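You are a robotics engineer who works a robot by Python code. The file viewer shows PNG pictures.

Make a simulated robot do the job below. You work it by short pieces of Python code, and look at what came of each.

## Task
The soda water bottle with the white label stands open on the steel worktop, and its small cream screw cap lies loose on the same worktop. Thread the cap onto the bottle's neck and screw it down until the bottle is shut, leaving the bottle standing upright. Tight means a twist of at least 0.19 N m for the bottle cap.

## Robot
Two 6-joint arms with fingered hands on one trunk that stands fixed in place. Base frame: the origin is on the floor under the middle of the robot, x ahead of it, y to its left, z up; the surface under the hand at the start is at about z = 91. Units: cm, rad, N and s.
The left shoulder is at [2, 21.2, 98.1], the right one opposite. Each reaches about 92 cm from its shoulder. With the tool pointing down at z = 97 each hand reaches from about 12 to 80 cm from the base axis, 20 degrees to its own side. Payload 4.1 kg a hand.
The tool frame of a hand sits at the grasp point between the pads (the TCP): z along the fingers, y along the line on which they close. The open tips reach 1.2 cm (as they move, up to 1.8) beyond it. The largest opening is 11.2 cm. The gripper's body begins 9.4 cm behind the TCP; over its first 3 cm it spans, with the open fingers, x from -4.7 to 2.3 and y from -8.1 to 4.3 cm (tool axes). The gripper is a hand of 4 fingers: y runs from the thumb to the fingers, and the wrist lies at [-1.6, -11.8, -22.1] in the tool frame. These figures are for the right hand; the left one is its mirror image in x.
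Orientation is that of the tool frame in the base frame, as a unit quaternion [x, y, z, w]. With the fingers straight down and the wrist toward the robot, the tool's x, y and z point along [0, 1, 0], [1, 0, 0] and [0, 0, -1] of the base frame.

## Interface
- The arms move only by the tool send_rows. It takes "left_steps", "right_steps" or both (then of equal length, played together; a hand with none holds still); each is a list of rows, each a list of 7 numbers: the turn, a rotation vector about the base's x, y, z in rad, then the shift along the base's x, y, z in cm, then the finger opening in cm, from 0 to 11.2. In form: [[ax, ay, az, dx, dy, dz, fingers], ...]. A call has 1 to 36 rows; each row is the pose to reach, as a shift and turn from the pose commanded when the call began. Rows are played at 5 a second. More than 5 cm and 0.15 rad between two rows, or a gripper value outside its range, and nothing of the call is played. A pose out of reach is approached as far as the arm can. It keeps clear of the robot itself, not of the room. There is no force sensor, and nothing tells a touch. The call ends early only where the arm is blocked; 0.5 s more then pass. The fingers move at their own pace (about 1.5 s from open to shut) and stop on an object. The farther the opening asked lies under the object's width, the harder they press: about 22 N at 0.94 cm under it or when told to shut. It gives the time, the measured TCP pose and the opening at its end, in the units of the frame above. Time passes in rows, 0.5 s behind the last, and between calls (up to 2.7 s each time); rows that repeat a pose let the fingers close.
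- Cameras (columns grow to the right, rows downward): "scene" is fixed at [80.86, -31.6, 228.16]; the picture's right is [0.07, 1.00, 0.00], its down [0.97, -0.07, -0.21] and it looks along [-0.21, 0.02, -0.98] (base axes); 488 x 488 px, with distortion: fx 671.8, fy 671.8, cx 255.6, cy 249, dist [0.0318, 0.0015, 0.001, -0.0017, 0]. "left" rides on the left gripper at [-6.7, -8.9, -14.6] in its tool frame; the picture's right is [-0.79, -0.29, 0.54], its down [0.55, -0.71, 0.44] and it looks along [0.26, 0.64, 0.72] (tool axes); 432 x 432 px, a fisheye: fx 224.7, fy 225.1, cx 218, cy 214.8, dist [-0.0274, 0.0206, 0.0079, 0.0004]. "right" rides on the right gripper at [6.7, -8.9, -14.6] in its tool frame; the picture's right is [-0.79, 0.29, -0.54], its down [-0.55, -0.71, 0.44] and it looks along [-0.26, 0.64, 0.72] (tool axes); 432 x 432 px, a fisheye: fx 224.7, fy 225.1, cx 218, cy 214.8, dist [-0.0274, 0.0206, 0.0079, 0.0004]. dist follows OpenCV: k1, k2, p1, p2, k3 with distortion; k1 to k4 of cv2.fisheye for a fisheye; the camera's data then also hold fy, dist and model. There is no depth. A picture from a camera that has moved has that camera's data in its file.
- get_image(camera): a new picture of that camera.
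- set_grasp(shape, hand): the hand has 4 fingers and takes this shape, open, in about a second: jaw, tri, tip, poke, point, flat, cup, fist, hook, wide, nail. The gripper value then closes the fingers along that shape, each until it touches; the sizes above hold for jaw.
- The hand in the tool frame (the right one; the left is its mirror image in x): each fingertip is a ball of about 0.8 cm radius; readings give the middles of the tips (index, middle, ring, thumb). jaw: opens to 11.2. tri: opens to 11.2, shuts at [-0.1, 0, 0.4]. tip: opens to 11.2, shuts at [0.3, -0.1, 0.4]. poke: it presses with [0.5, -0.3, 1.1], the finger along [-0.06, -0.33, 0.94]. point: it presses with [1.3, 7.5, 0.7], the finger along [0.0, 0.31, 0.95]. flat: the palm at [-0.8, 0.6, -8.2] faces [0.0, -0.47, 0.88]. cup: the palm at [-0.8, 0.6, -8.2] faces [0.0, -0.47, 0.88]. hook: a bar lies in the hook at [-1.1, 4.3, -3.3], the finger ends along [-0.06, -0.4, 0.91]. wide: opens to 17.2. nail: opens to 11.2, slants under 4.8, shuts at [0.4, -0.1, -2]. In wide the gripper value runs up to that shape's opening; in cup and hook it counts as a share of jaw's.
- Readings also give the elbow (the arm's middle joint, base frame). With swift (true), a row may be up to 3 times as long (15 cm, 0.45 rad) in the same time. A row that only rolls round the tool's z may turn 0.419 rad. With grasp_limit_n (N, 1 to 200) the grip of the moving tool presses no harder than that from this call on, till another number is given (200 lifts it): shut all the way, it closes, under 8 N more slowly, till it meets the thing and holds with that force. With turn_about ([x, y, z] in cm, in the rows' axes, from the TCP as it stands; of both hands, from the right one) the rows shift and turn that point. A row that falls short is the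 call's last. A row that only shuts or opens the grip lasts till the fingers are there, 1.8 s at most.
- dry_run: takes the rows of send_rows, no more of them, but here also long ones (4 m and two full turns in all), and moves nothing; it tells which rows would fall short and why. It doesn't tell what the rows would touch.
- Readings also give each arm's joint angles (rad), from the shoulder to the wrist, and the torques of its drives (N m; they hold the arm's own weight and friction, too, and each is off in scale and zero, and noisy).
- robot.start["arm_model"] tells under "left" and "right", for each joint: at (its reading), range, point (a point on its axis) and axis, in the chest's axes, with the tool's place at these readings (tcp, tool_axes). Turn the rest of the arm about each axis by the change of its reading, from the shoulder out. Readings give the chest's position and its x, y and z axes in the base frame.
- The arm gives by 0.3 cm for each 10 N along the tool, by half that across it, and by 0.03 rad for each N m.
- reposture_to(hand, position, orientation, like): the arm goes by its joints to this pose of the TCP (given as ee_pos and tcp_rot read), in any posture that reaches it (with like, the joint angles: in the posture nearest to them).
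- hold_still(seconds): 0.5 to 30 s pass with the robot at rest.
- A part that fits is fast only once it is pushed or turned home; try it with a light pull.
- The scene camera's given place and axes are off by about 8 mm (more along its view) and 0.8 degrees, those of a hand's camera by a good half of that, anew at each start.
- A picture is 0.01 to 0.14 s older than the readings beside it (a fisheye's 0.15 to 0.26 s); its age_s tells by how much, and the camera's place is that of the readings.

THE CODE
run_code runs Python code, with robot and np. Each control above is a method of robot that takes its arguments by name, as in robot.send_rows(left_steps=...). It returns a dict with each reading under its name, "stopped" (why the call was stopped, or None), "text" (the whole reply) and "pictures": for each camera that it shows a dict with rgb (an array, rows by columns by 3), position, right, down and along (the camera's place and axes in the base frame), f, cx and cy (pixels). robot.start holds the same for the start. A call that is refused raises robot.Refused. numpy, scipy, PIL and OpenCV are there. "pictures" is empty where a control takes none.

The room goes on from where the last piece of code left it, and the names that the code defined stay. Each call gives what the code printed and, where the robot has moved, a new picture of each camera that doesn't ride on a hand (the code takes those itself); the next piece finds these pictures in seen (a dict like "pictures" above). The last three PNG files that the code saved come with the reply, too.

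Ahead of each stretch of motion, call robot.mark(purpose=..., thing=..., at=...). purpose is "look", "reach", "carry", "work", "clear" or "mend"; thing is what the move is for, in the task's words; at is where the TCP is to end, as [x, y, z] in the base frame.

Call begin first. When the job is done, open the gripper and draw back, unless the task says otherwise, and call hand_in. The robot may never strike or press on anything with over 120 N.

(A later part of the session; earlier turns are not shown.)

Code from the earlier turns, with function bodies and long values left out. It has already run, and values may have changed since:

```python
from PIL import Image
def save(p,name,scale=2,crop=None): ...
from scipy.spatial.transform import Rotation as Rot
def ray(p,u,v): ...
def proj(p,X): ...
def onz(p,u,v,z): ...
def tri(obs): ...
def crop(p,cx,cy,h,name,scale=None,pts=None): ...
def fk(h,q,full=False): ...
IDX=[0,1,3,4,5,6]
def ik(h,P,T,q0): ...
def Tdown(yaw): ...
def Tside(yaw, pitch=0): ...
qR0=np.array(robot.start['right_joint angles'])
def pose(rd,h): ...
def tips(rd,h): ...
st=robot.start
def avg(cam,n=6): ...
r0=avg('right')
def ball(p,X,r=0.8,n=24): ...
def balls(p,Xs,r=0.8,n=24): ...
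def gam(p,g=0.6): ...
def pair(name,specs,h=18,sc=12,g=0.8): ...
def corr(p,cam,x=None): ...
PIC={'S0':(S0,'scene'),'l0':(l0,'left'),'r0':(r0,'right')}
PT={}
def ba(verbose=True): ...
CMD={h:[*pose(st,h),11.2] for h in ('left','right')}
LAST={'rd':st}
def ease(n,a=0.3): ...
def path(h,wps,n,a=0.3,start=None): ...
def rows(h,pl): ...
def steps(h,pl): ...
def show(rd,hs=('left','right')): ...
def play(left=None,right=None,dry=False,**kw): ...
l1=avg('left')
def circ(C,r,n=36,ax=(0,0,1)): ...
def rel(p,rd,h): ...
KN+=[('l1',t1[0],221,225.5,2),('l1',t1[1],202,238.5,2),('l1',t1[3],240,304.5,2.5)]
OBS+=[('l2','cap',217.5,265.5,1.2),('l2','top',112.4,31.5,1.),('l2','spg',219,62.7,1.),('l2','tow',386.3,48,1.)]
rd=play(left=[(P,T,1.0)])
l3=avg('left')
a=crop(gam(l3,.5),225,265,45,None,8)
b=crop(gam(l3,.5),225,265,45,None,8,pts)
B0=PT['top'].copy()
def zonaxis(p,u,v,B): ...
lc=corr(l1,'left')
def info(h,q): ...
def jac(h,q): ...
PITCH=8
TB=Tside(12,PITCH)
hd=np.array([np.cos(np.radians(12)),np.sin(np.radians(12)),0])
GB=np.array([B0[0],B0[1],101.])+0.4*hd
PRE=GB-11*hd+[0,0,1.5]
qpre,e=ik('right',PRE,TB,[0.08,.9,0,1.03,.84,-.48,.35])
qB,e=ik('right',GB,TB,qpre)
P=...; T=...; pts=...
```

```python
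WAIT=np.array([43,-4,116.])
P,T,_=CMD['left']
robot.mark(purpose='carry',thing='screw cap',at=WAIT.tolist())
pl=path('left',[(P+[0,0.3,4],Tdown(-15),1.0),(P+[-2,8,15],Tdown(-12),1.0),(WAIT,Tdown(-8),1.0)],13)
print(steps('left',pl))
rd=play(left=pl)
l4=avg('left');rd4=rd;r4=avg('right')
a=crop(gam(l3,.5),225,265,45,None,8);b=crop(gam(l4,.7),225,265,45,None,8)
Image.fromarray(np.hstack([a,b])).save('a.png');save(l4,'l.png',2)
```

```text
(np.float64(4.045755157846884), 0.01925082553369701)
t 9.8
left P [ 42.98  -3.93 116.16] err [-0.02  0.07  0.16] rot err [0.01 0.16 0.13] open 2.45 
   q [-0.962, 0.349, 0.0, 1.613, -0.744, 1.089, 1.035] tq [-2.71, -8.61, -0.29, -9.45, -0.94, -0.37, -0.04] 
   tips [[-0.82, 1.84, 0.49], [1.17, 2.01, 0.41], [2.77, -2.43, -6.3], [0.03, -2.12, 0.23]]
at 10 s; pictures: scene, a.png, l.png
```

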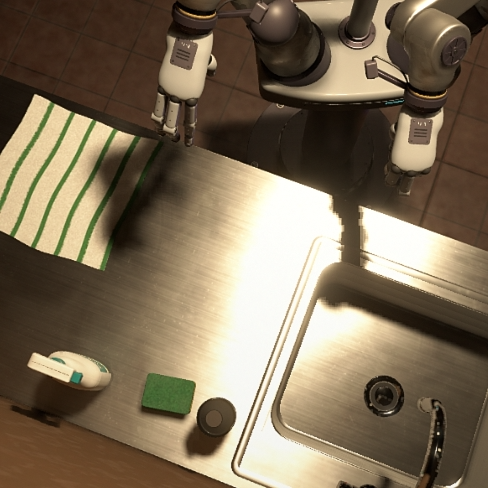

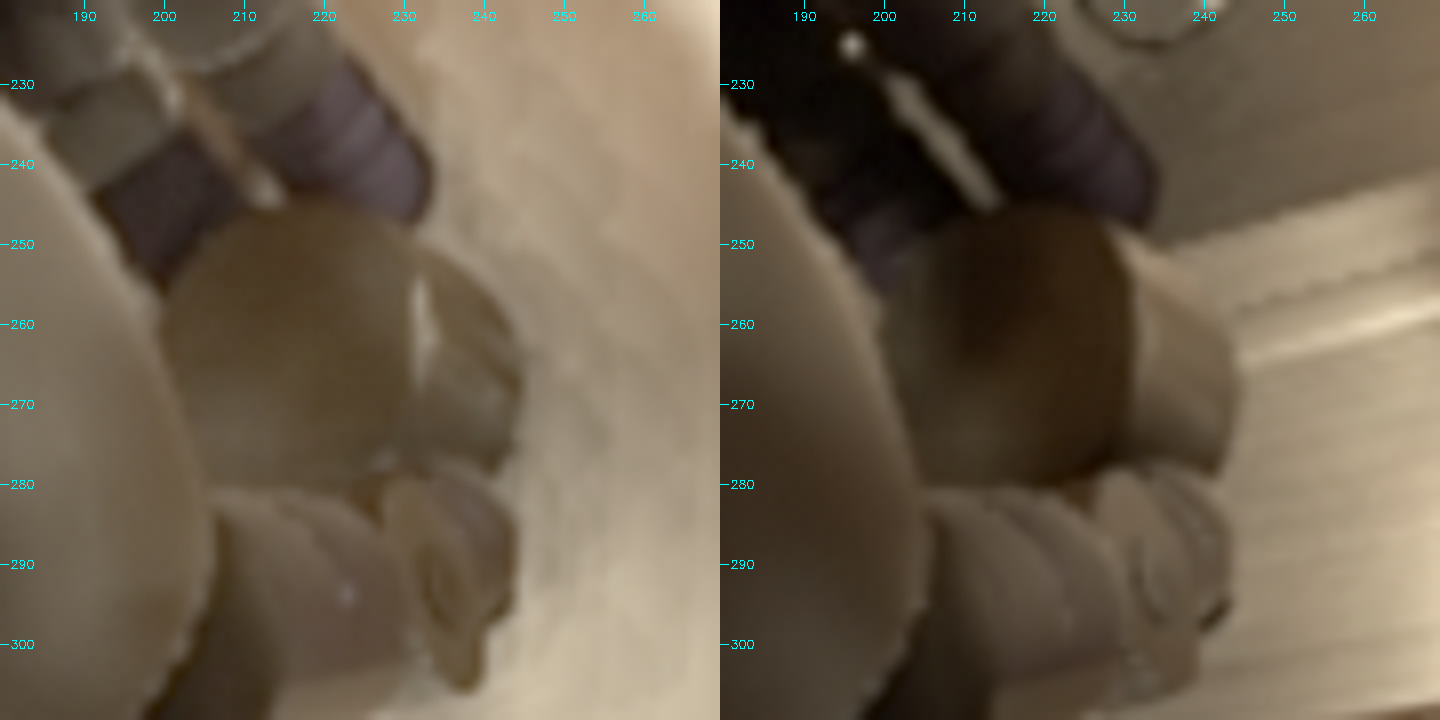

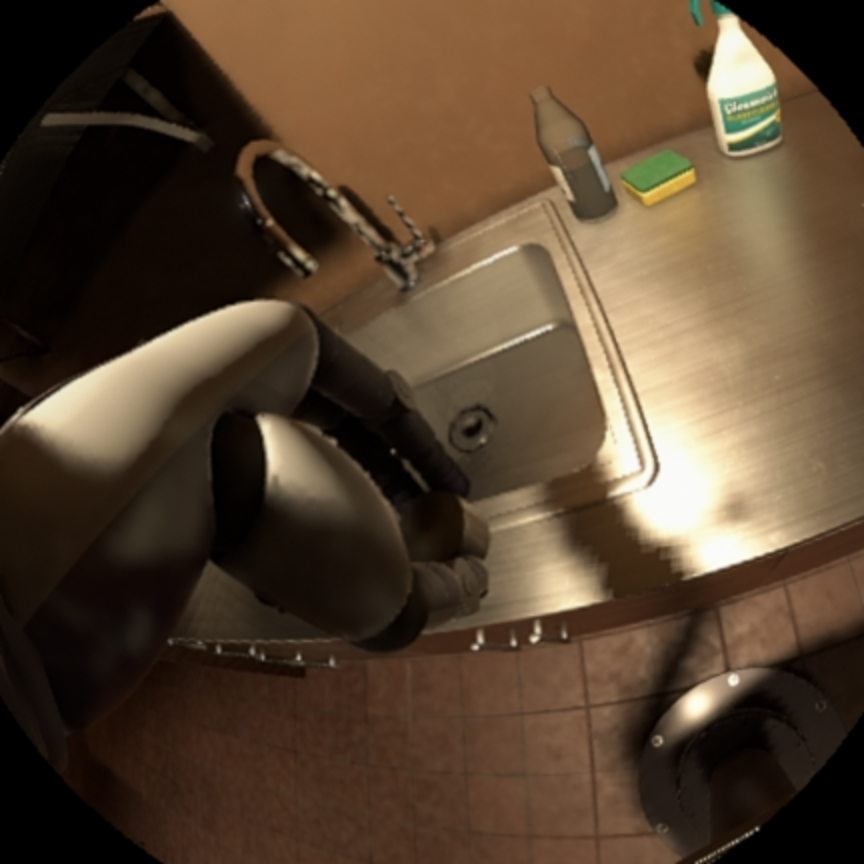

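```python
robot.mark(purpose='reach',thing='soda water bottle',at=GB.tolist())
try:
    rd=robot.reposture_to(hand='right',position=PRE.tolist(),orientation=Rot.from_matrix(TB).as_quat().tolist(),like=qpre.tolist())
    print(rd['stopped'],rd['time_s']); CMD['right']=[PRE.copy(),TB.copy(),11.2]; show(rd); LAST['rd']=rd
    r5=avg('right');l5=avg('left');rd5=rd; save(r5,'r.png',2);save(l5,'l.png',2)
except robot.Refused as e: print('refused',e)
```

```text
None 13.2
left P [ 42.98  -3.93 116.16] err [-0.02  0.07  0.16] rot err [0.09 0.08 0.13] open 2.45 
   q [-0.962, 0.349, 0.0, 1.613, -0.744, 1.091, 1.035] tq [-2.72, -9.13, -0.13, -9.03, -0.97, -0.41, -0.01] 
   tips [[-0.82, 1.84, 0.49], [1.17, 2.01, 0.41], [2.77, -2.43, -6.3], [0.03, -2.12, 0.23]]
right P [ 72.72 -40.54 102.56] err [-0.03 -0.01  0.06] rot err [-0.19 -0.11  0.3 ] open 11.17 
   q [0.091, 0.651, 0.0, 1.625, 0.499, -0.815, 0.796] tq [-5.19, -16.21, 0.18, -7.45, -1.3, -1.3, -0.15] 
   tips [[1.2, 6.3, 0.38], [-1.11, 6.43, 0.47], [-3.4, 6.37, 0.05], [0.03, -6.39, 0.19]]
at 13 s; pictures: scene, r.png, l.png
```

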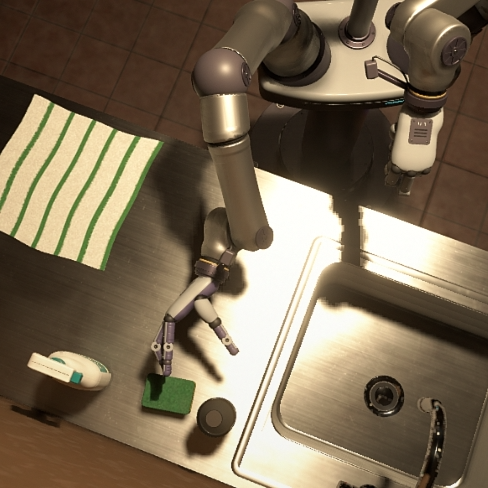

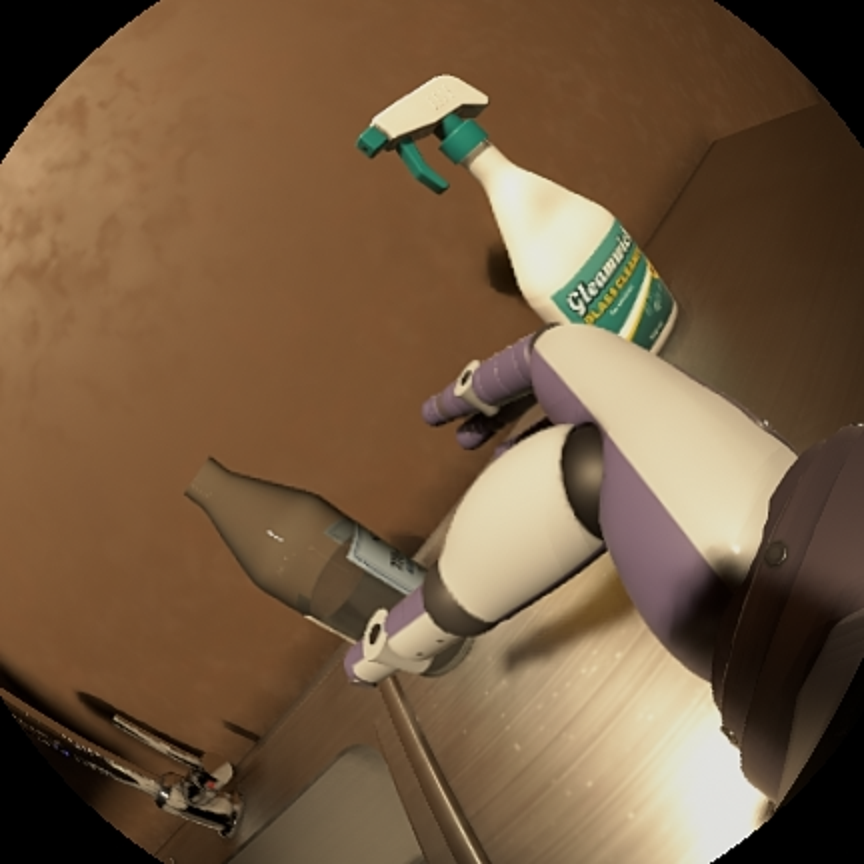

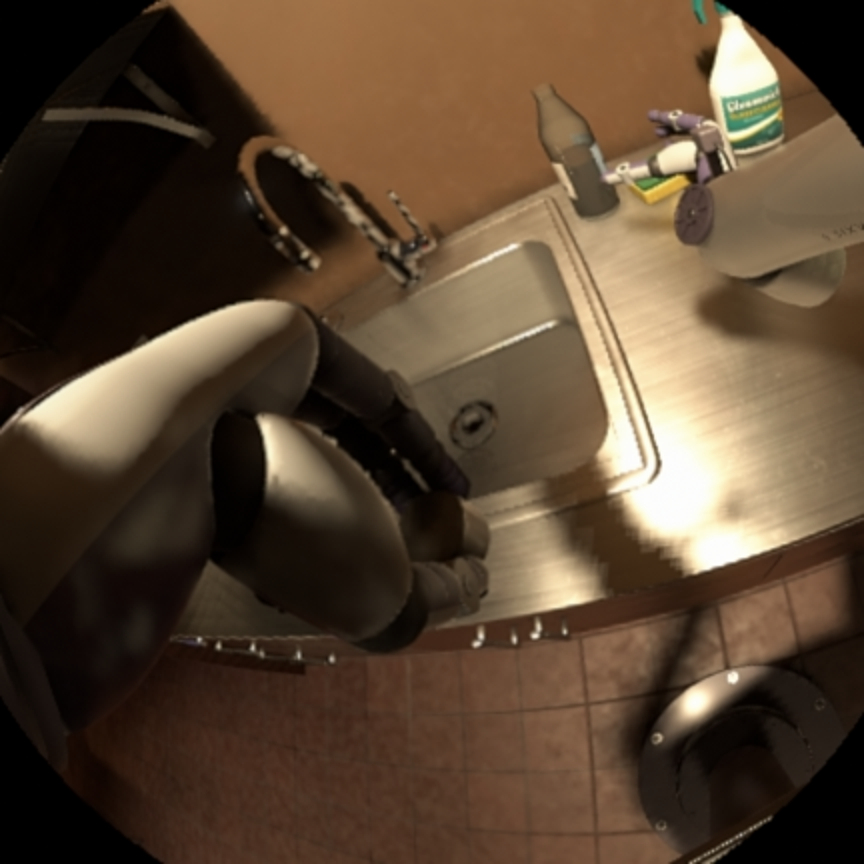

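```python
def bottle_pts(p,B,top=110.9):
    out=[]
    for z,r in [(0,1.38),(-1.45,1.42),(-6.2,3.42),(-10,3.45),(-19.9,3.45)]:
        out.append(proj(p,circ([B[0],B[1],top+z],r,40)))
    return np.vstack(out)
rc=corr(r5,'right')
crop(gam(r5,.7),160,280,80,'a.png',7,bottle_pts(rc,B0))
S5=avg('scene');Sc=corr(S5,'scene')
crop(gam(S5,.7),200,380,60,'b.png',8,np.vstack([balls(Sc,tips(rd5,'right')),proj(Sc,circ(B0,1.38))]))
pair('c.png',[(r5,102,238),(l5,272,50),(l5,237,212)],h=20,sc=12)
print(proj(rc,B0),proj(corr(l5,'left'),[B0,PT['drain'],PT['rim']]))
```

```text
[[ 99.86 237.02]] [[269.99  43.94]
 [236.8  212.31]
 [322.28 232.73]]
at 13 s; pictures: a.png, b.png, c.png
```

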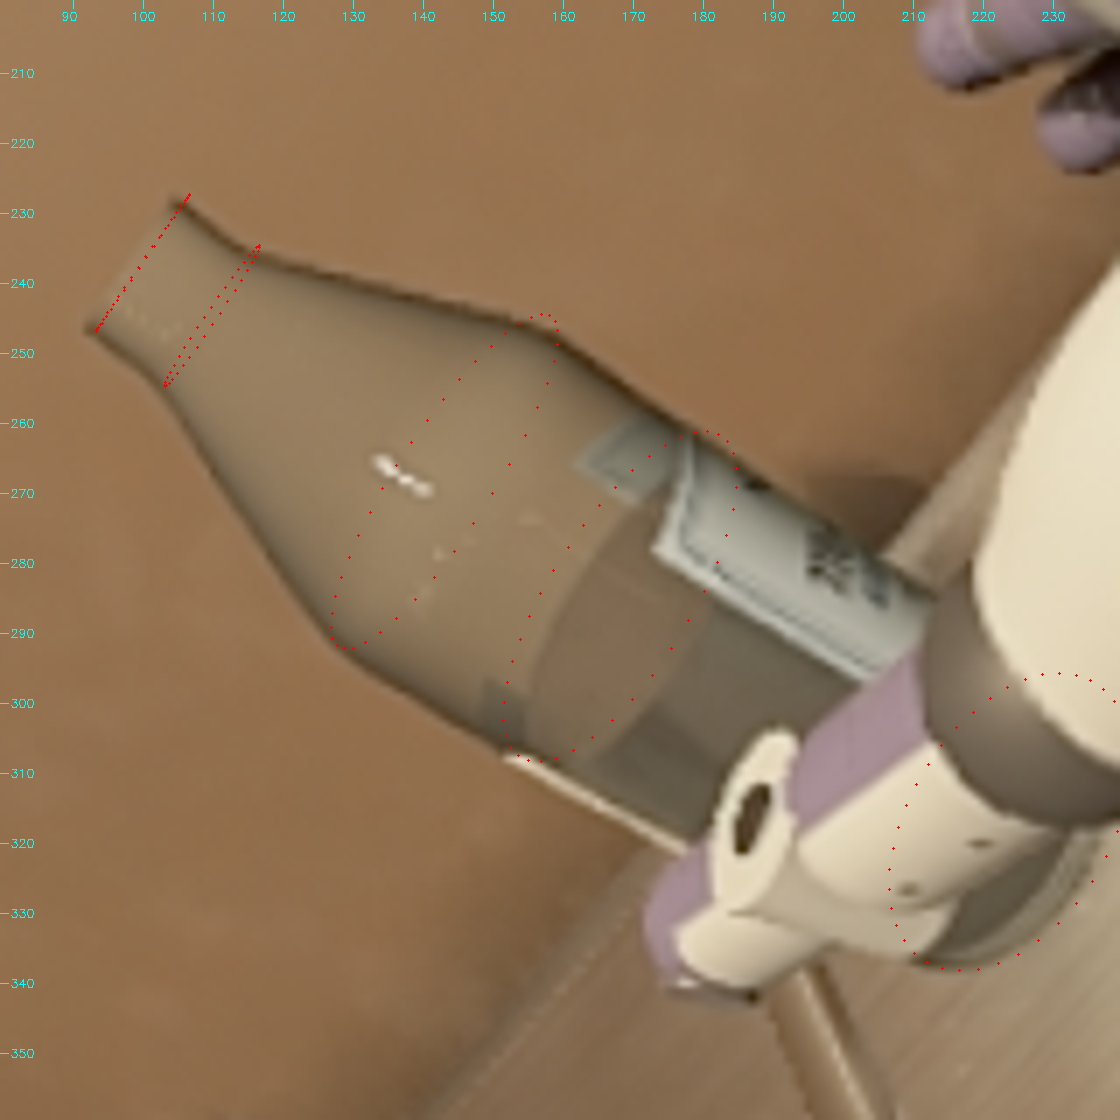

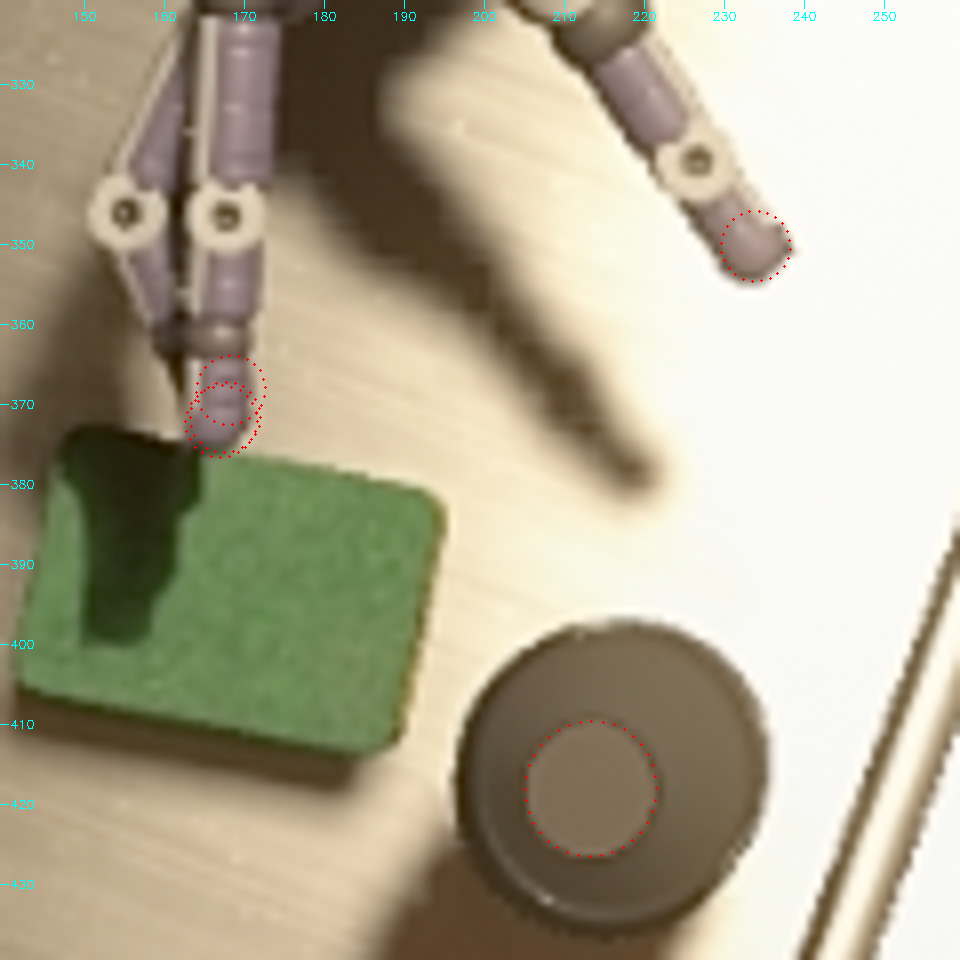

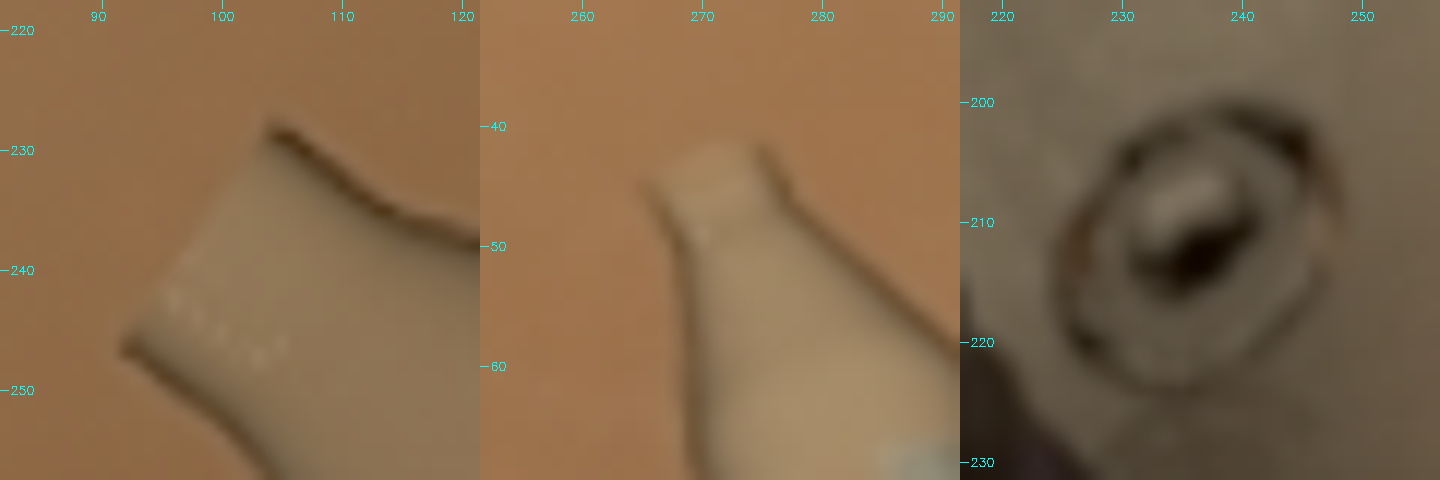

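```python
PIC['r5']=(r5,'right');PIC['l5']=(l5,'left');PIC['S5']=(S5,'scene')
OBS+=[('r5','top',98,237.2,1.),('l5','top',270.2,43.3,.8),('l5','drain',236,211.8,.8)]
t5=tips(rd5,'right'); KN+=[('S5',t5[3],233.6,350.2,.8),('S5',t5[0],166.6,371.8,1.)]
pl=path('right',[(GB,TB,11.2)],7,a=.4)
print(steps('right',pl))
rd=play(right=pl+[(GB,TB,11.2),(GB,TB,5.0)])
r6=avg('right');S6=avg('scene');rd6=rd;l6=avg('left')
save(r6,'r.png',2)
Sc=corr(S6,'scene')
crop(gam(S6,.7),205,400,50,'b.png',8,np.vstack([balls(Sc,tips(rd6,'right')),proj(Sc,circ(B0,1.38))]))
```

```text
(np.float64(2.643286108473162), 9.643821148490681e-17)
t 16.6
right P [ 83.54 -38.25 100.88] err [ 0.03 -0.01 -0.12] rot err [-0.22 -0.11 -0.18] open 5.69 
   q [0.059, 0.939, 0.0, 1.035, 0.759, -0.59, 0.482] tq [-5.12, -19.77, 0.24, -8.52, -1.39, -1.07, 0.0] 
   tips [[0.87, 3.64, 0.43], [-1.15, 3.68, 0.28], [-3.21, 3.69, 0.01], [-0.07, -3.73, 0.27]]
at 17 s; pictures: scene, r.png, b.png
```

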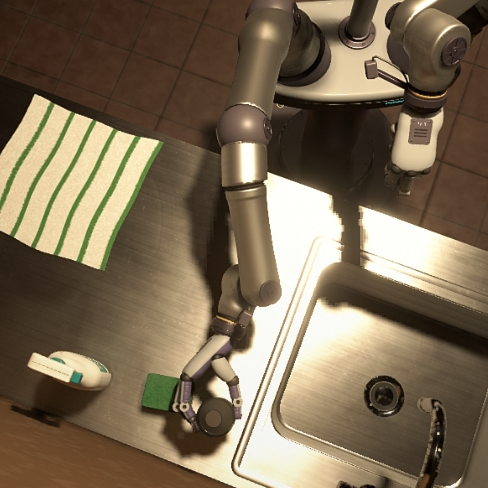

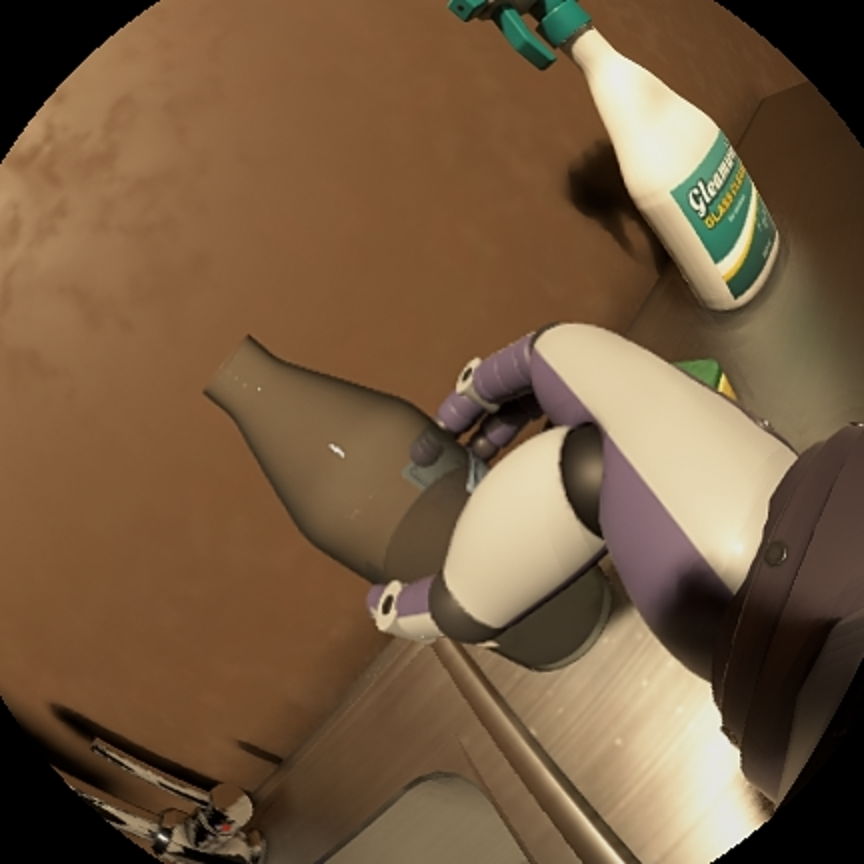

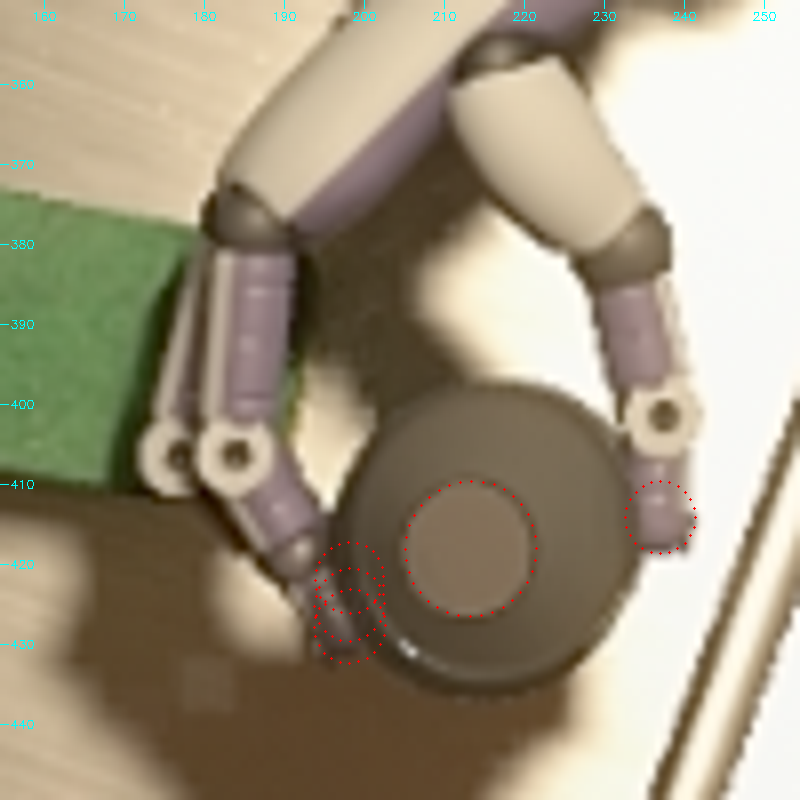

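```python
def hdg(y): return np.array([np.cos(np.radians(y)),np.sin(np.radians(y)),0])
W=np.array([45.,-21.]); YW=92
GW=np.array([W[0],W[1],101.])+0.4*hdg(YW); TW=Tside(YW,PITCH)
O=4.6
plR=path('right',[(GB+[-0.8,0,3],Tside(13,PITCH),O),((66,-31,105),Tside(45,PITCH),O),((50,-22.5,104.5),Tside(83,PITCH),O),(GW+[0.3,0,2.2],Tside(YW-.5,PITCH),O),(GW,TW,O)],27,a=.3,start=(GB,TB,O))
q=np.array(rd6['right_joint angles'])
for P,T,o in plR[::2]:
    q,e=ik('right',P,T,q); print(P,round(e,2),info('right',q))
play(right=plR,dry=True)
rc=corr(r6,'right')
crop(gam(r6,.7),170,235,85,'a.png',6,bottle_pts(rc,B0,111.0))
```

```text
[ 83.5  -38.24 101.06] 0.0 q [ 0.06  0.94  0.    1.03  0.77 -0.58  0.47] elbow [ 34.07 -29.59 115.37] wrist [ 59.38 -31.29 102.5 ] forearm end [ 61.33 -28.56 107.79]
[ 83.33 -38.24 102.16] 0.0 q [ 0.06  0.92  0.    1.03  0.79 -0.57  0.45] elbow [ 33.67 -29.7  116.04] wrist [ 59.19 -31.37 103.6 ] forearm end [ 61.07 -28.76 108.98]
[ 82.51 -38.23 104.07] 0.0 q [ 0.05  0.86  0.    1.07  0.79 -0.54  0.44] elbow [ 32.58 -30.12 117.65] wrist [ 58.24 -31.82 105.51] forearm end [ 60.07 -29.21 110.9 ]
[ 79.6  -37.34 104.52] 0.0 q [ 0.06  0.76  0.    1.3   0.56 -0.57  0.66] elbow [ 30.28 -31.15 120.41] wrist [ 54.87 -33.05 105.96] forearm end [ 56.74 -29.18 110.53]
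[ 74.29 -35.01 104.85] 0.0 q [ 0.08  0.62  0.    1.64  0.17 -0.64  1.01] elbow [ 26.41 -32.86 123.88] wrist [ 49.19 -35.07 106.29] forearm end [ 50.39 -29.63 109.16]
[ 68.56 -32.24 104.98] 0.0 q [ 0.14  0.5   0.    1.92 -0.21 -0.73  1.28] elbow [ 22.66 -34.66 126.17] wrist [ 43.97 -37.28 106.43] forearm end [ 43.86 -31.16 107.73]
[ 63.99 -30.   104.99] 0.0 q [ 0.21  0.42  0.    2.08 -0.52 -0.81  1.45] elbow [ 20.08 -36.07 127.23] wrist [ 40.62 -39.15 106.44] forearm end [ 39.33 -33.03 106.69]
[ 60.12 -27.89 104.94] 0.0 q [ 0.29  0.38  0.    2.17 -0.81 -0.88  1.58] elbow [ 18.32 -37.24 127.64] wrist [ 38.56 -40.74 106.39] forearm end [ 36.2  -34.97 105.81]
[ 56.41 -25.78 104.83] 0.0 q [ 0.37  0.35  0.    2.23 -1.07 -0.96  1.69] elbow [ 17.1  -38.22 127.74] wrist [ 37.25 -41.99 106.28] forearm end [ 33.97 -36.8  105.04]
[ 52.54 -23.71 104.65] 0.0 q [ 0.43  0.33  0.    2.26 -1.31 -1.03  1.76] elbow [ 16.18 -39.01 127.73] wrist [ 36.24 -42.8  106.09] forearm end [ 32.19 -38.32 104.39]
[ 48.14 -21.69 104.28] 0.0 q [ 0.49  0.32  0.    2.31 -1.52 -1.11  1.8 ] elbow [ 15.3  -39.6  127.78] wrist [ 35.   -43.07 105.73] forearm end [ 30.35 -39.34 103.79]
[ 45.25 -20.6  103.11] 0.0 q [ 0.53  0.32  0.    2.34 -1.62 -1.16  1.78] elbow [ 15.23 -40.18 127.45] wrist [ 34.04 -43.06 104.55] forearm end [ 29.06 -39.73 102.74]
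[ 44.99 -20.6  101.39] 0.0 q [ 0.54  0.36  0.    2.35 -1.63 -1.16  1.73] elbow [ 16.17 -40.79 126.6 ] wrist [ 33.96 -43.14 102.84] forearm end [ 28.9  -39.77 101.33]
[ 44.99 -20.6  101.  ] 0.0 q [ 0.55  0.37  0.    2.36 -1.63 -1.16  1.72] elbow [ 16.4  -40.92 126.39] wrist [ 33.95 -43.15 102.45] forearm end [ 28.89 -39.76 101.  ]
right max step (np.float64(3.2488572720458198), 0.10062475446767324)
every row is in reach
right fingertips at the last pose, as now bent (base frame): [[48.7, -19.9, 101.8], [48.7, -20.2, 99.9], [48.7, -20.9, 97.8], [41.2, -20.4, 101.0]]
at 17 s; pictures: scene, a.png
```

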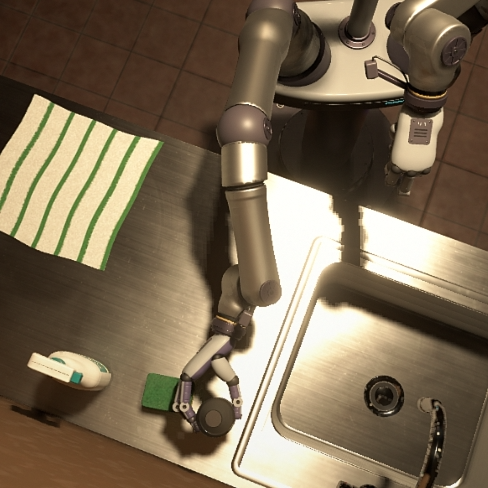

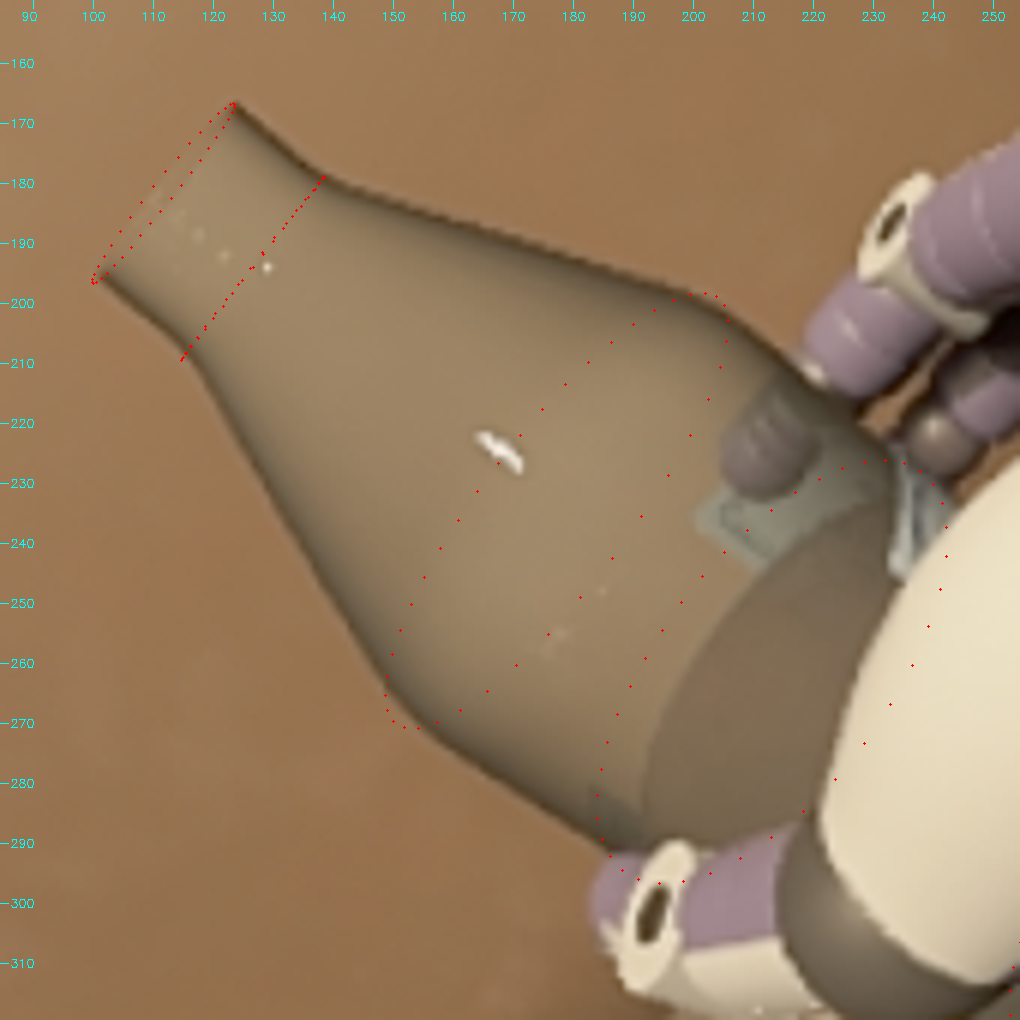

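```python
robot.mark(purpose='carry',thing='soda water bottle',at=GW.tolist())
rd=play(right=plR+[plR[-1]])
r7=avg('right');S7=avg('scene');rd7=rd;l7=avg('left')
save(r7,'r.png',2);save(l7,'l.png',2)
a=crop(gam(r6,.7),170,235,85,None,4);b=crop(gam(r7,.7),170,235,85,None,4,bottle_pts(corr(r7,'right'),W,111.0))
Image.fromarray(np.hstack([a,b])).save('a.png')
```

```text
t 22.3
right P [ 44.96 -20.51 101.17] err [-0.03  0.09  0.17] rot err [ 0.03 -0.26  0.03] open 5.53 
   q [0.548, 0.367, 0.0, 2.358, -1.627, -1.164, 1.719] tq [-3.21, -13.36, 0.25, -4.24, 0.22, -2.21, 0.09] 
   tips [[0.87, 3.64, 0.43], [-1.15, 3.68, 0.28], [-3.21, 3.69, 0.01], [0.12, -3.67, 0.39]]
at 22 s; pictures: scene, r.png, l.png, a.png
```

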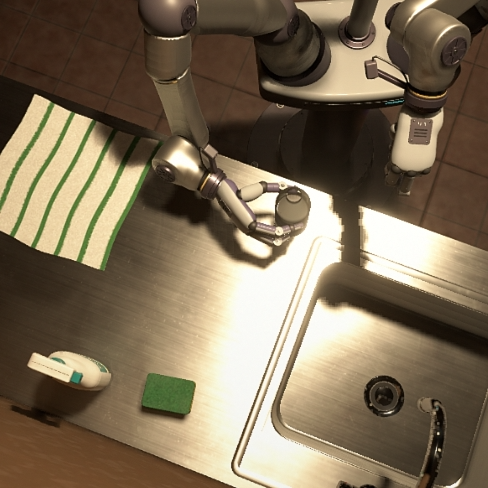

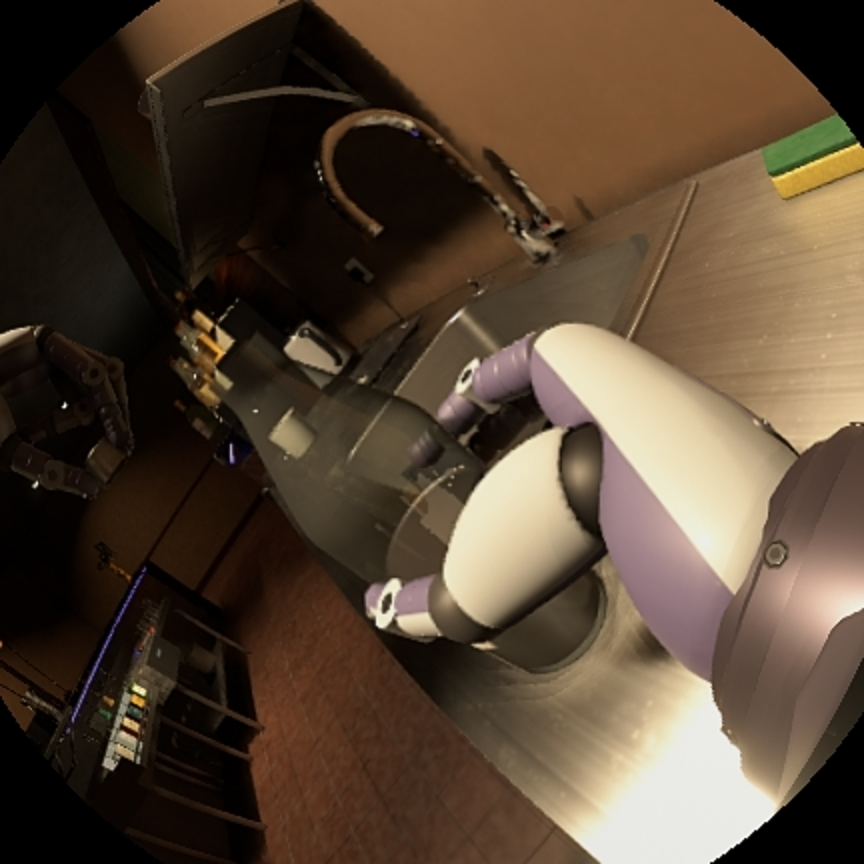

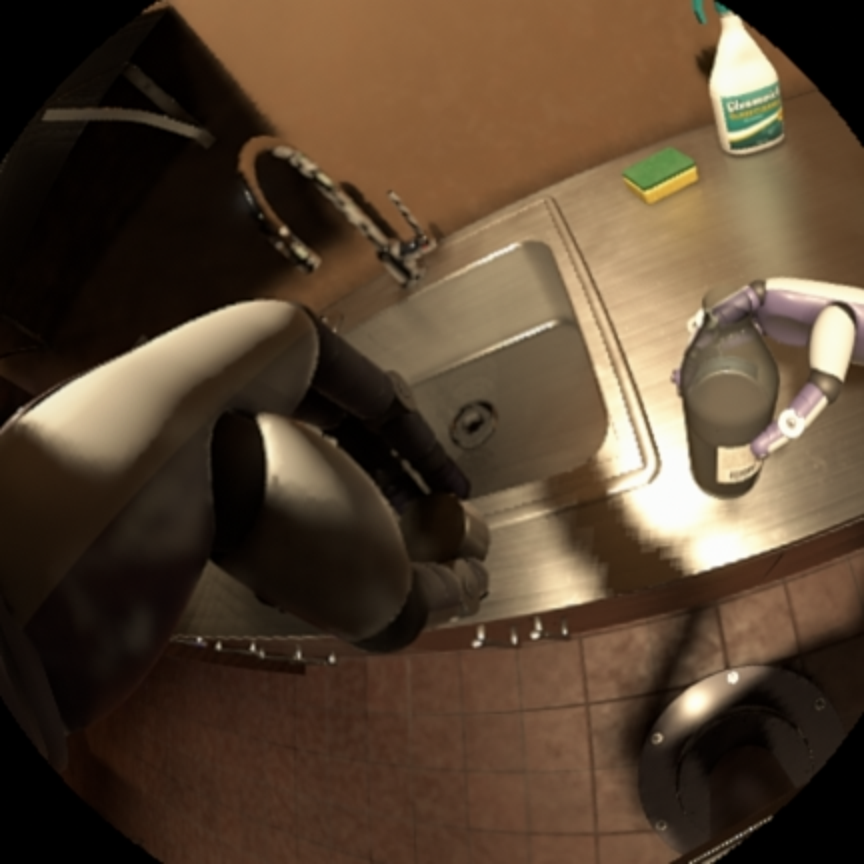

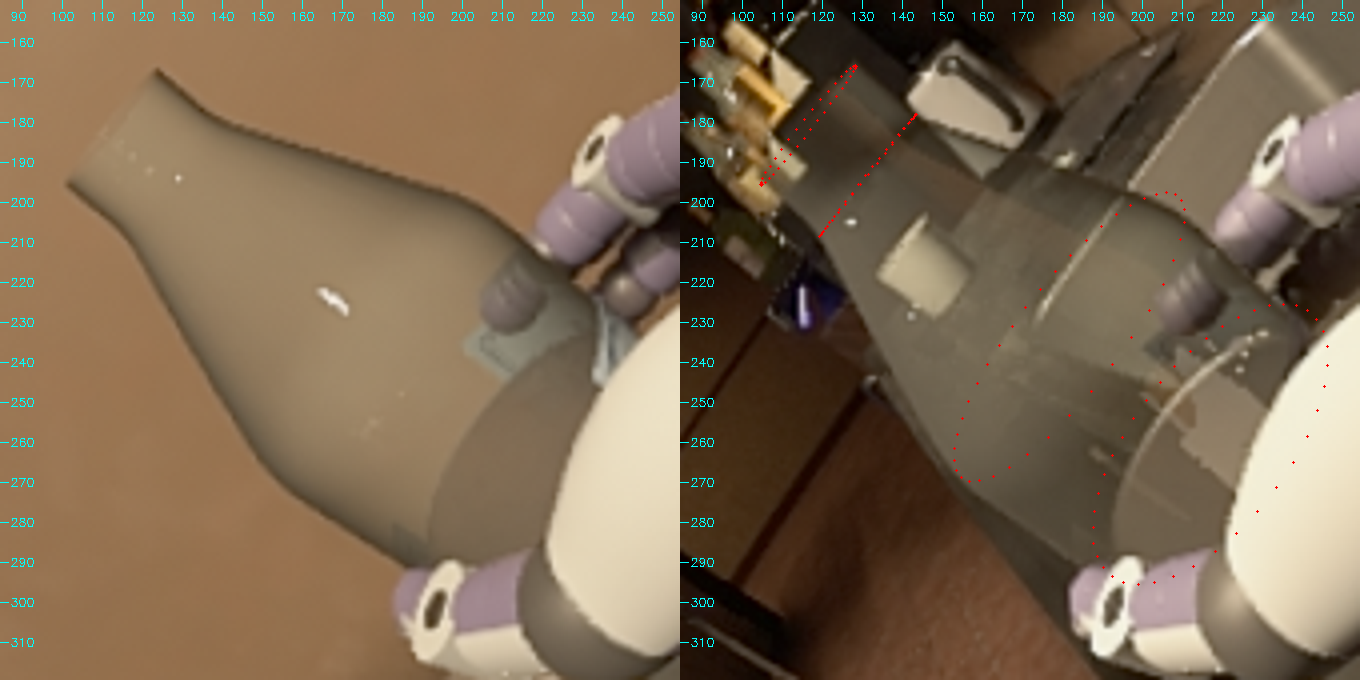

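```python
a=crop(gam(r6,.7),270,310,45,None,8);b=crop(gam(r7,.7),270,310,45,None,8)
a2=crop(gam(r6,.6),120,185,30,None,12);b2=crop(gam(r7,.45),120,185,30,None,12)
Image.fromarray(np.vstack([np.hstack([a,b]),np.hstack([a2,b2])])).save('a.png')
Sc=corr(S7,'scene');lc=corr(l7,'left')
a=crop(gam(S7,.7),292,205,30,None,12);b=crop(gam(l7,.7),362,165,30,None,12)
a2=crop(gam(S7,.7),292,205,30,None,12,proj(Sc,circ([*W,111],1.38)));b2=crop(gam(l7,.7),362,195,60,None,6,bottle_pts(lc,W,111))
Image.fromarray(np.vstack([np.hstack([a,b]),np.hstack([a2,b2])])).save('b.png')
print(rel(r6,rd6,'right')[0],rel(r7,rd7,'right')[0],rel(r5,rd5,'right')[0],rel(r0,st,'right')[0])
print(fk('right',np.array(rd6['right_joint angles']))[0],fk('right',np.array(rd7['right_joint angles']))[0])
crop(gam(r7,.4),50,220,35,'c.png',12)
```

```text
[  6.67  -8.78 -14.71] [  6.67  -8.99 -14.6 ] [  6.73  -8.83 -14.53] [  6.75  -8.86 -14.54]
[ 83.48 -38.2  100.91] [ 44.91 -20.61 101.09]
at 22 s; pictures: a.png, b.png, c.png
```

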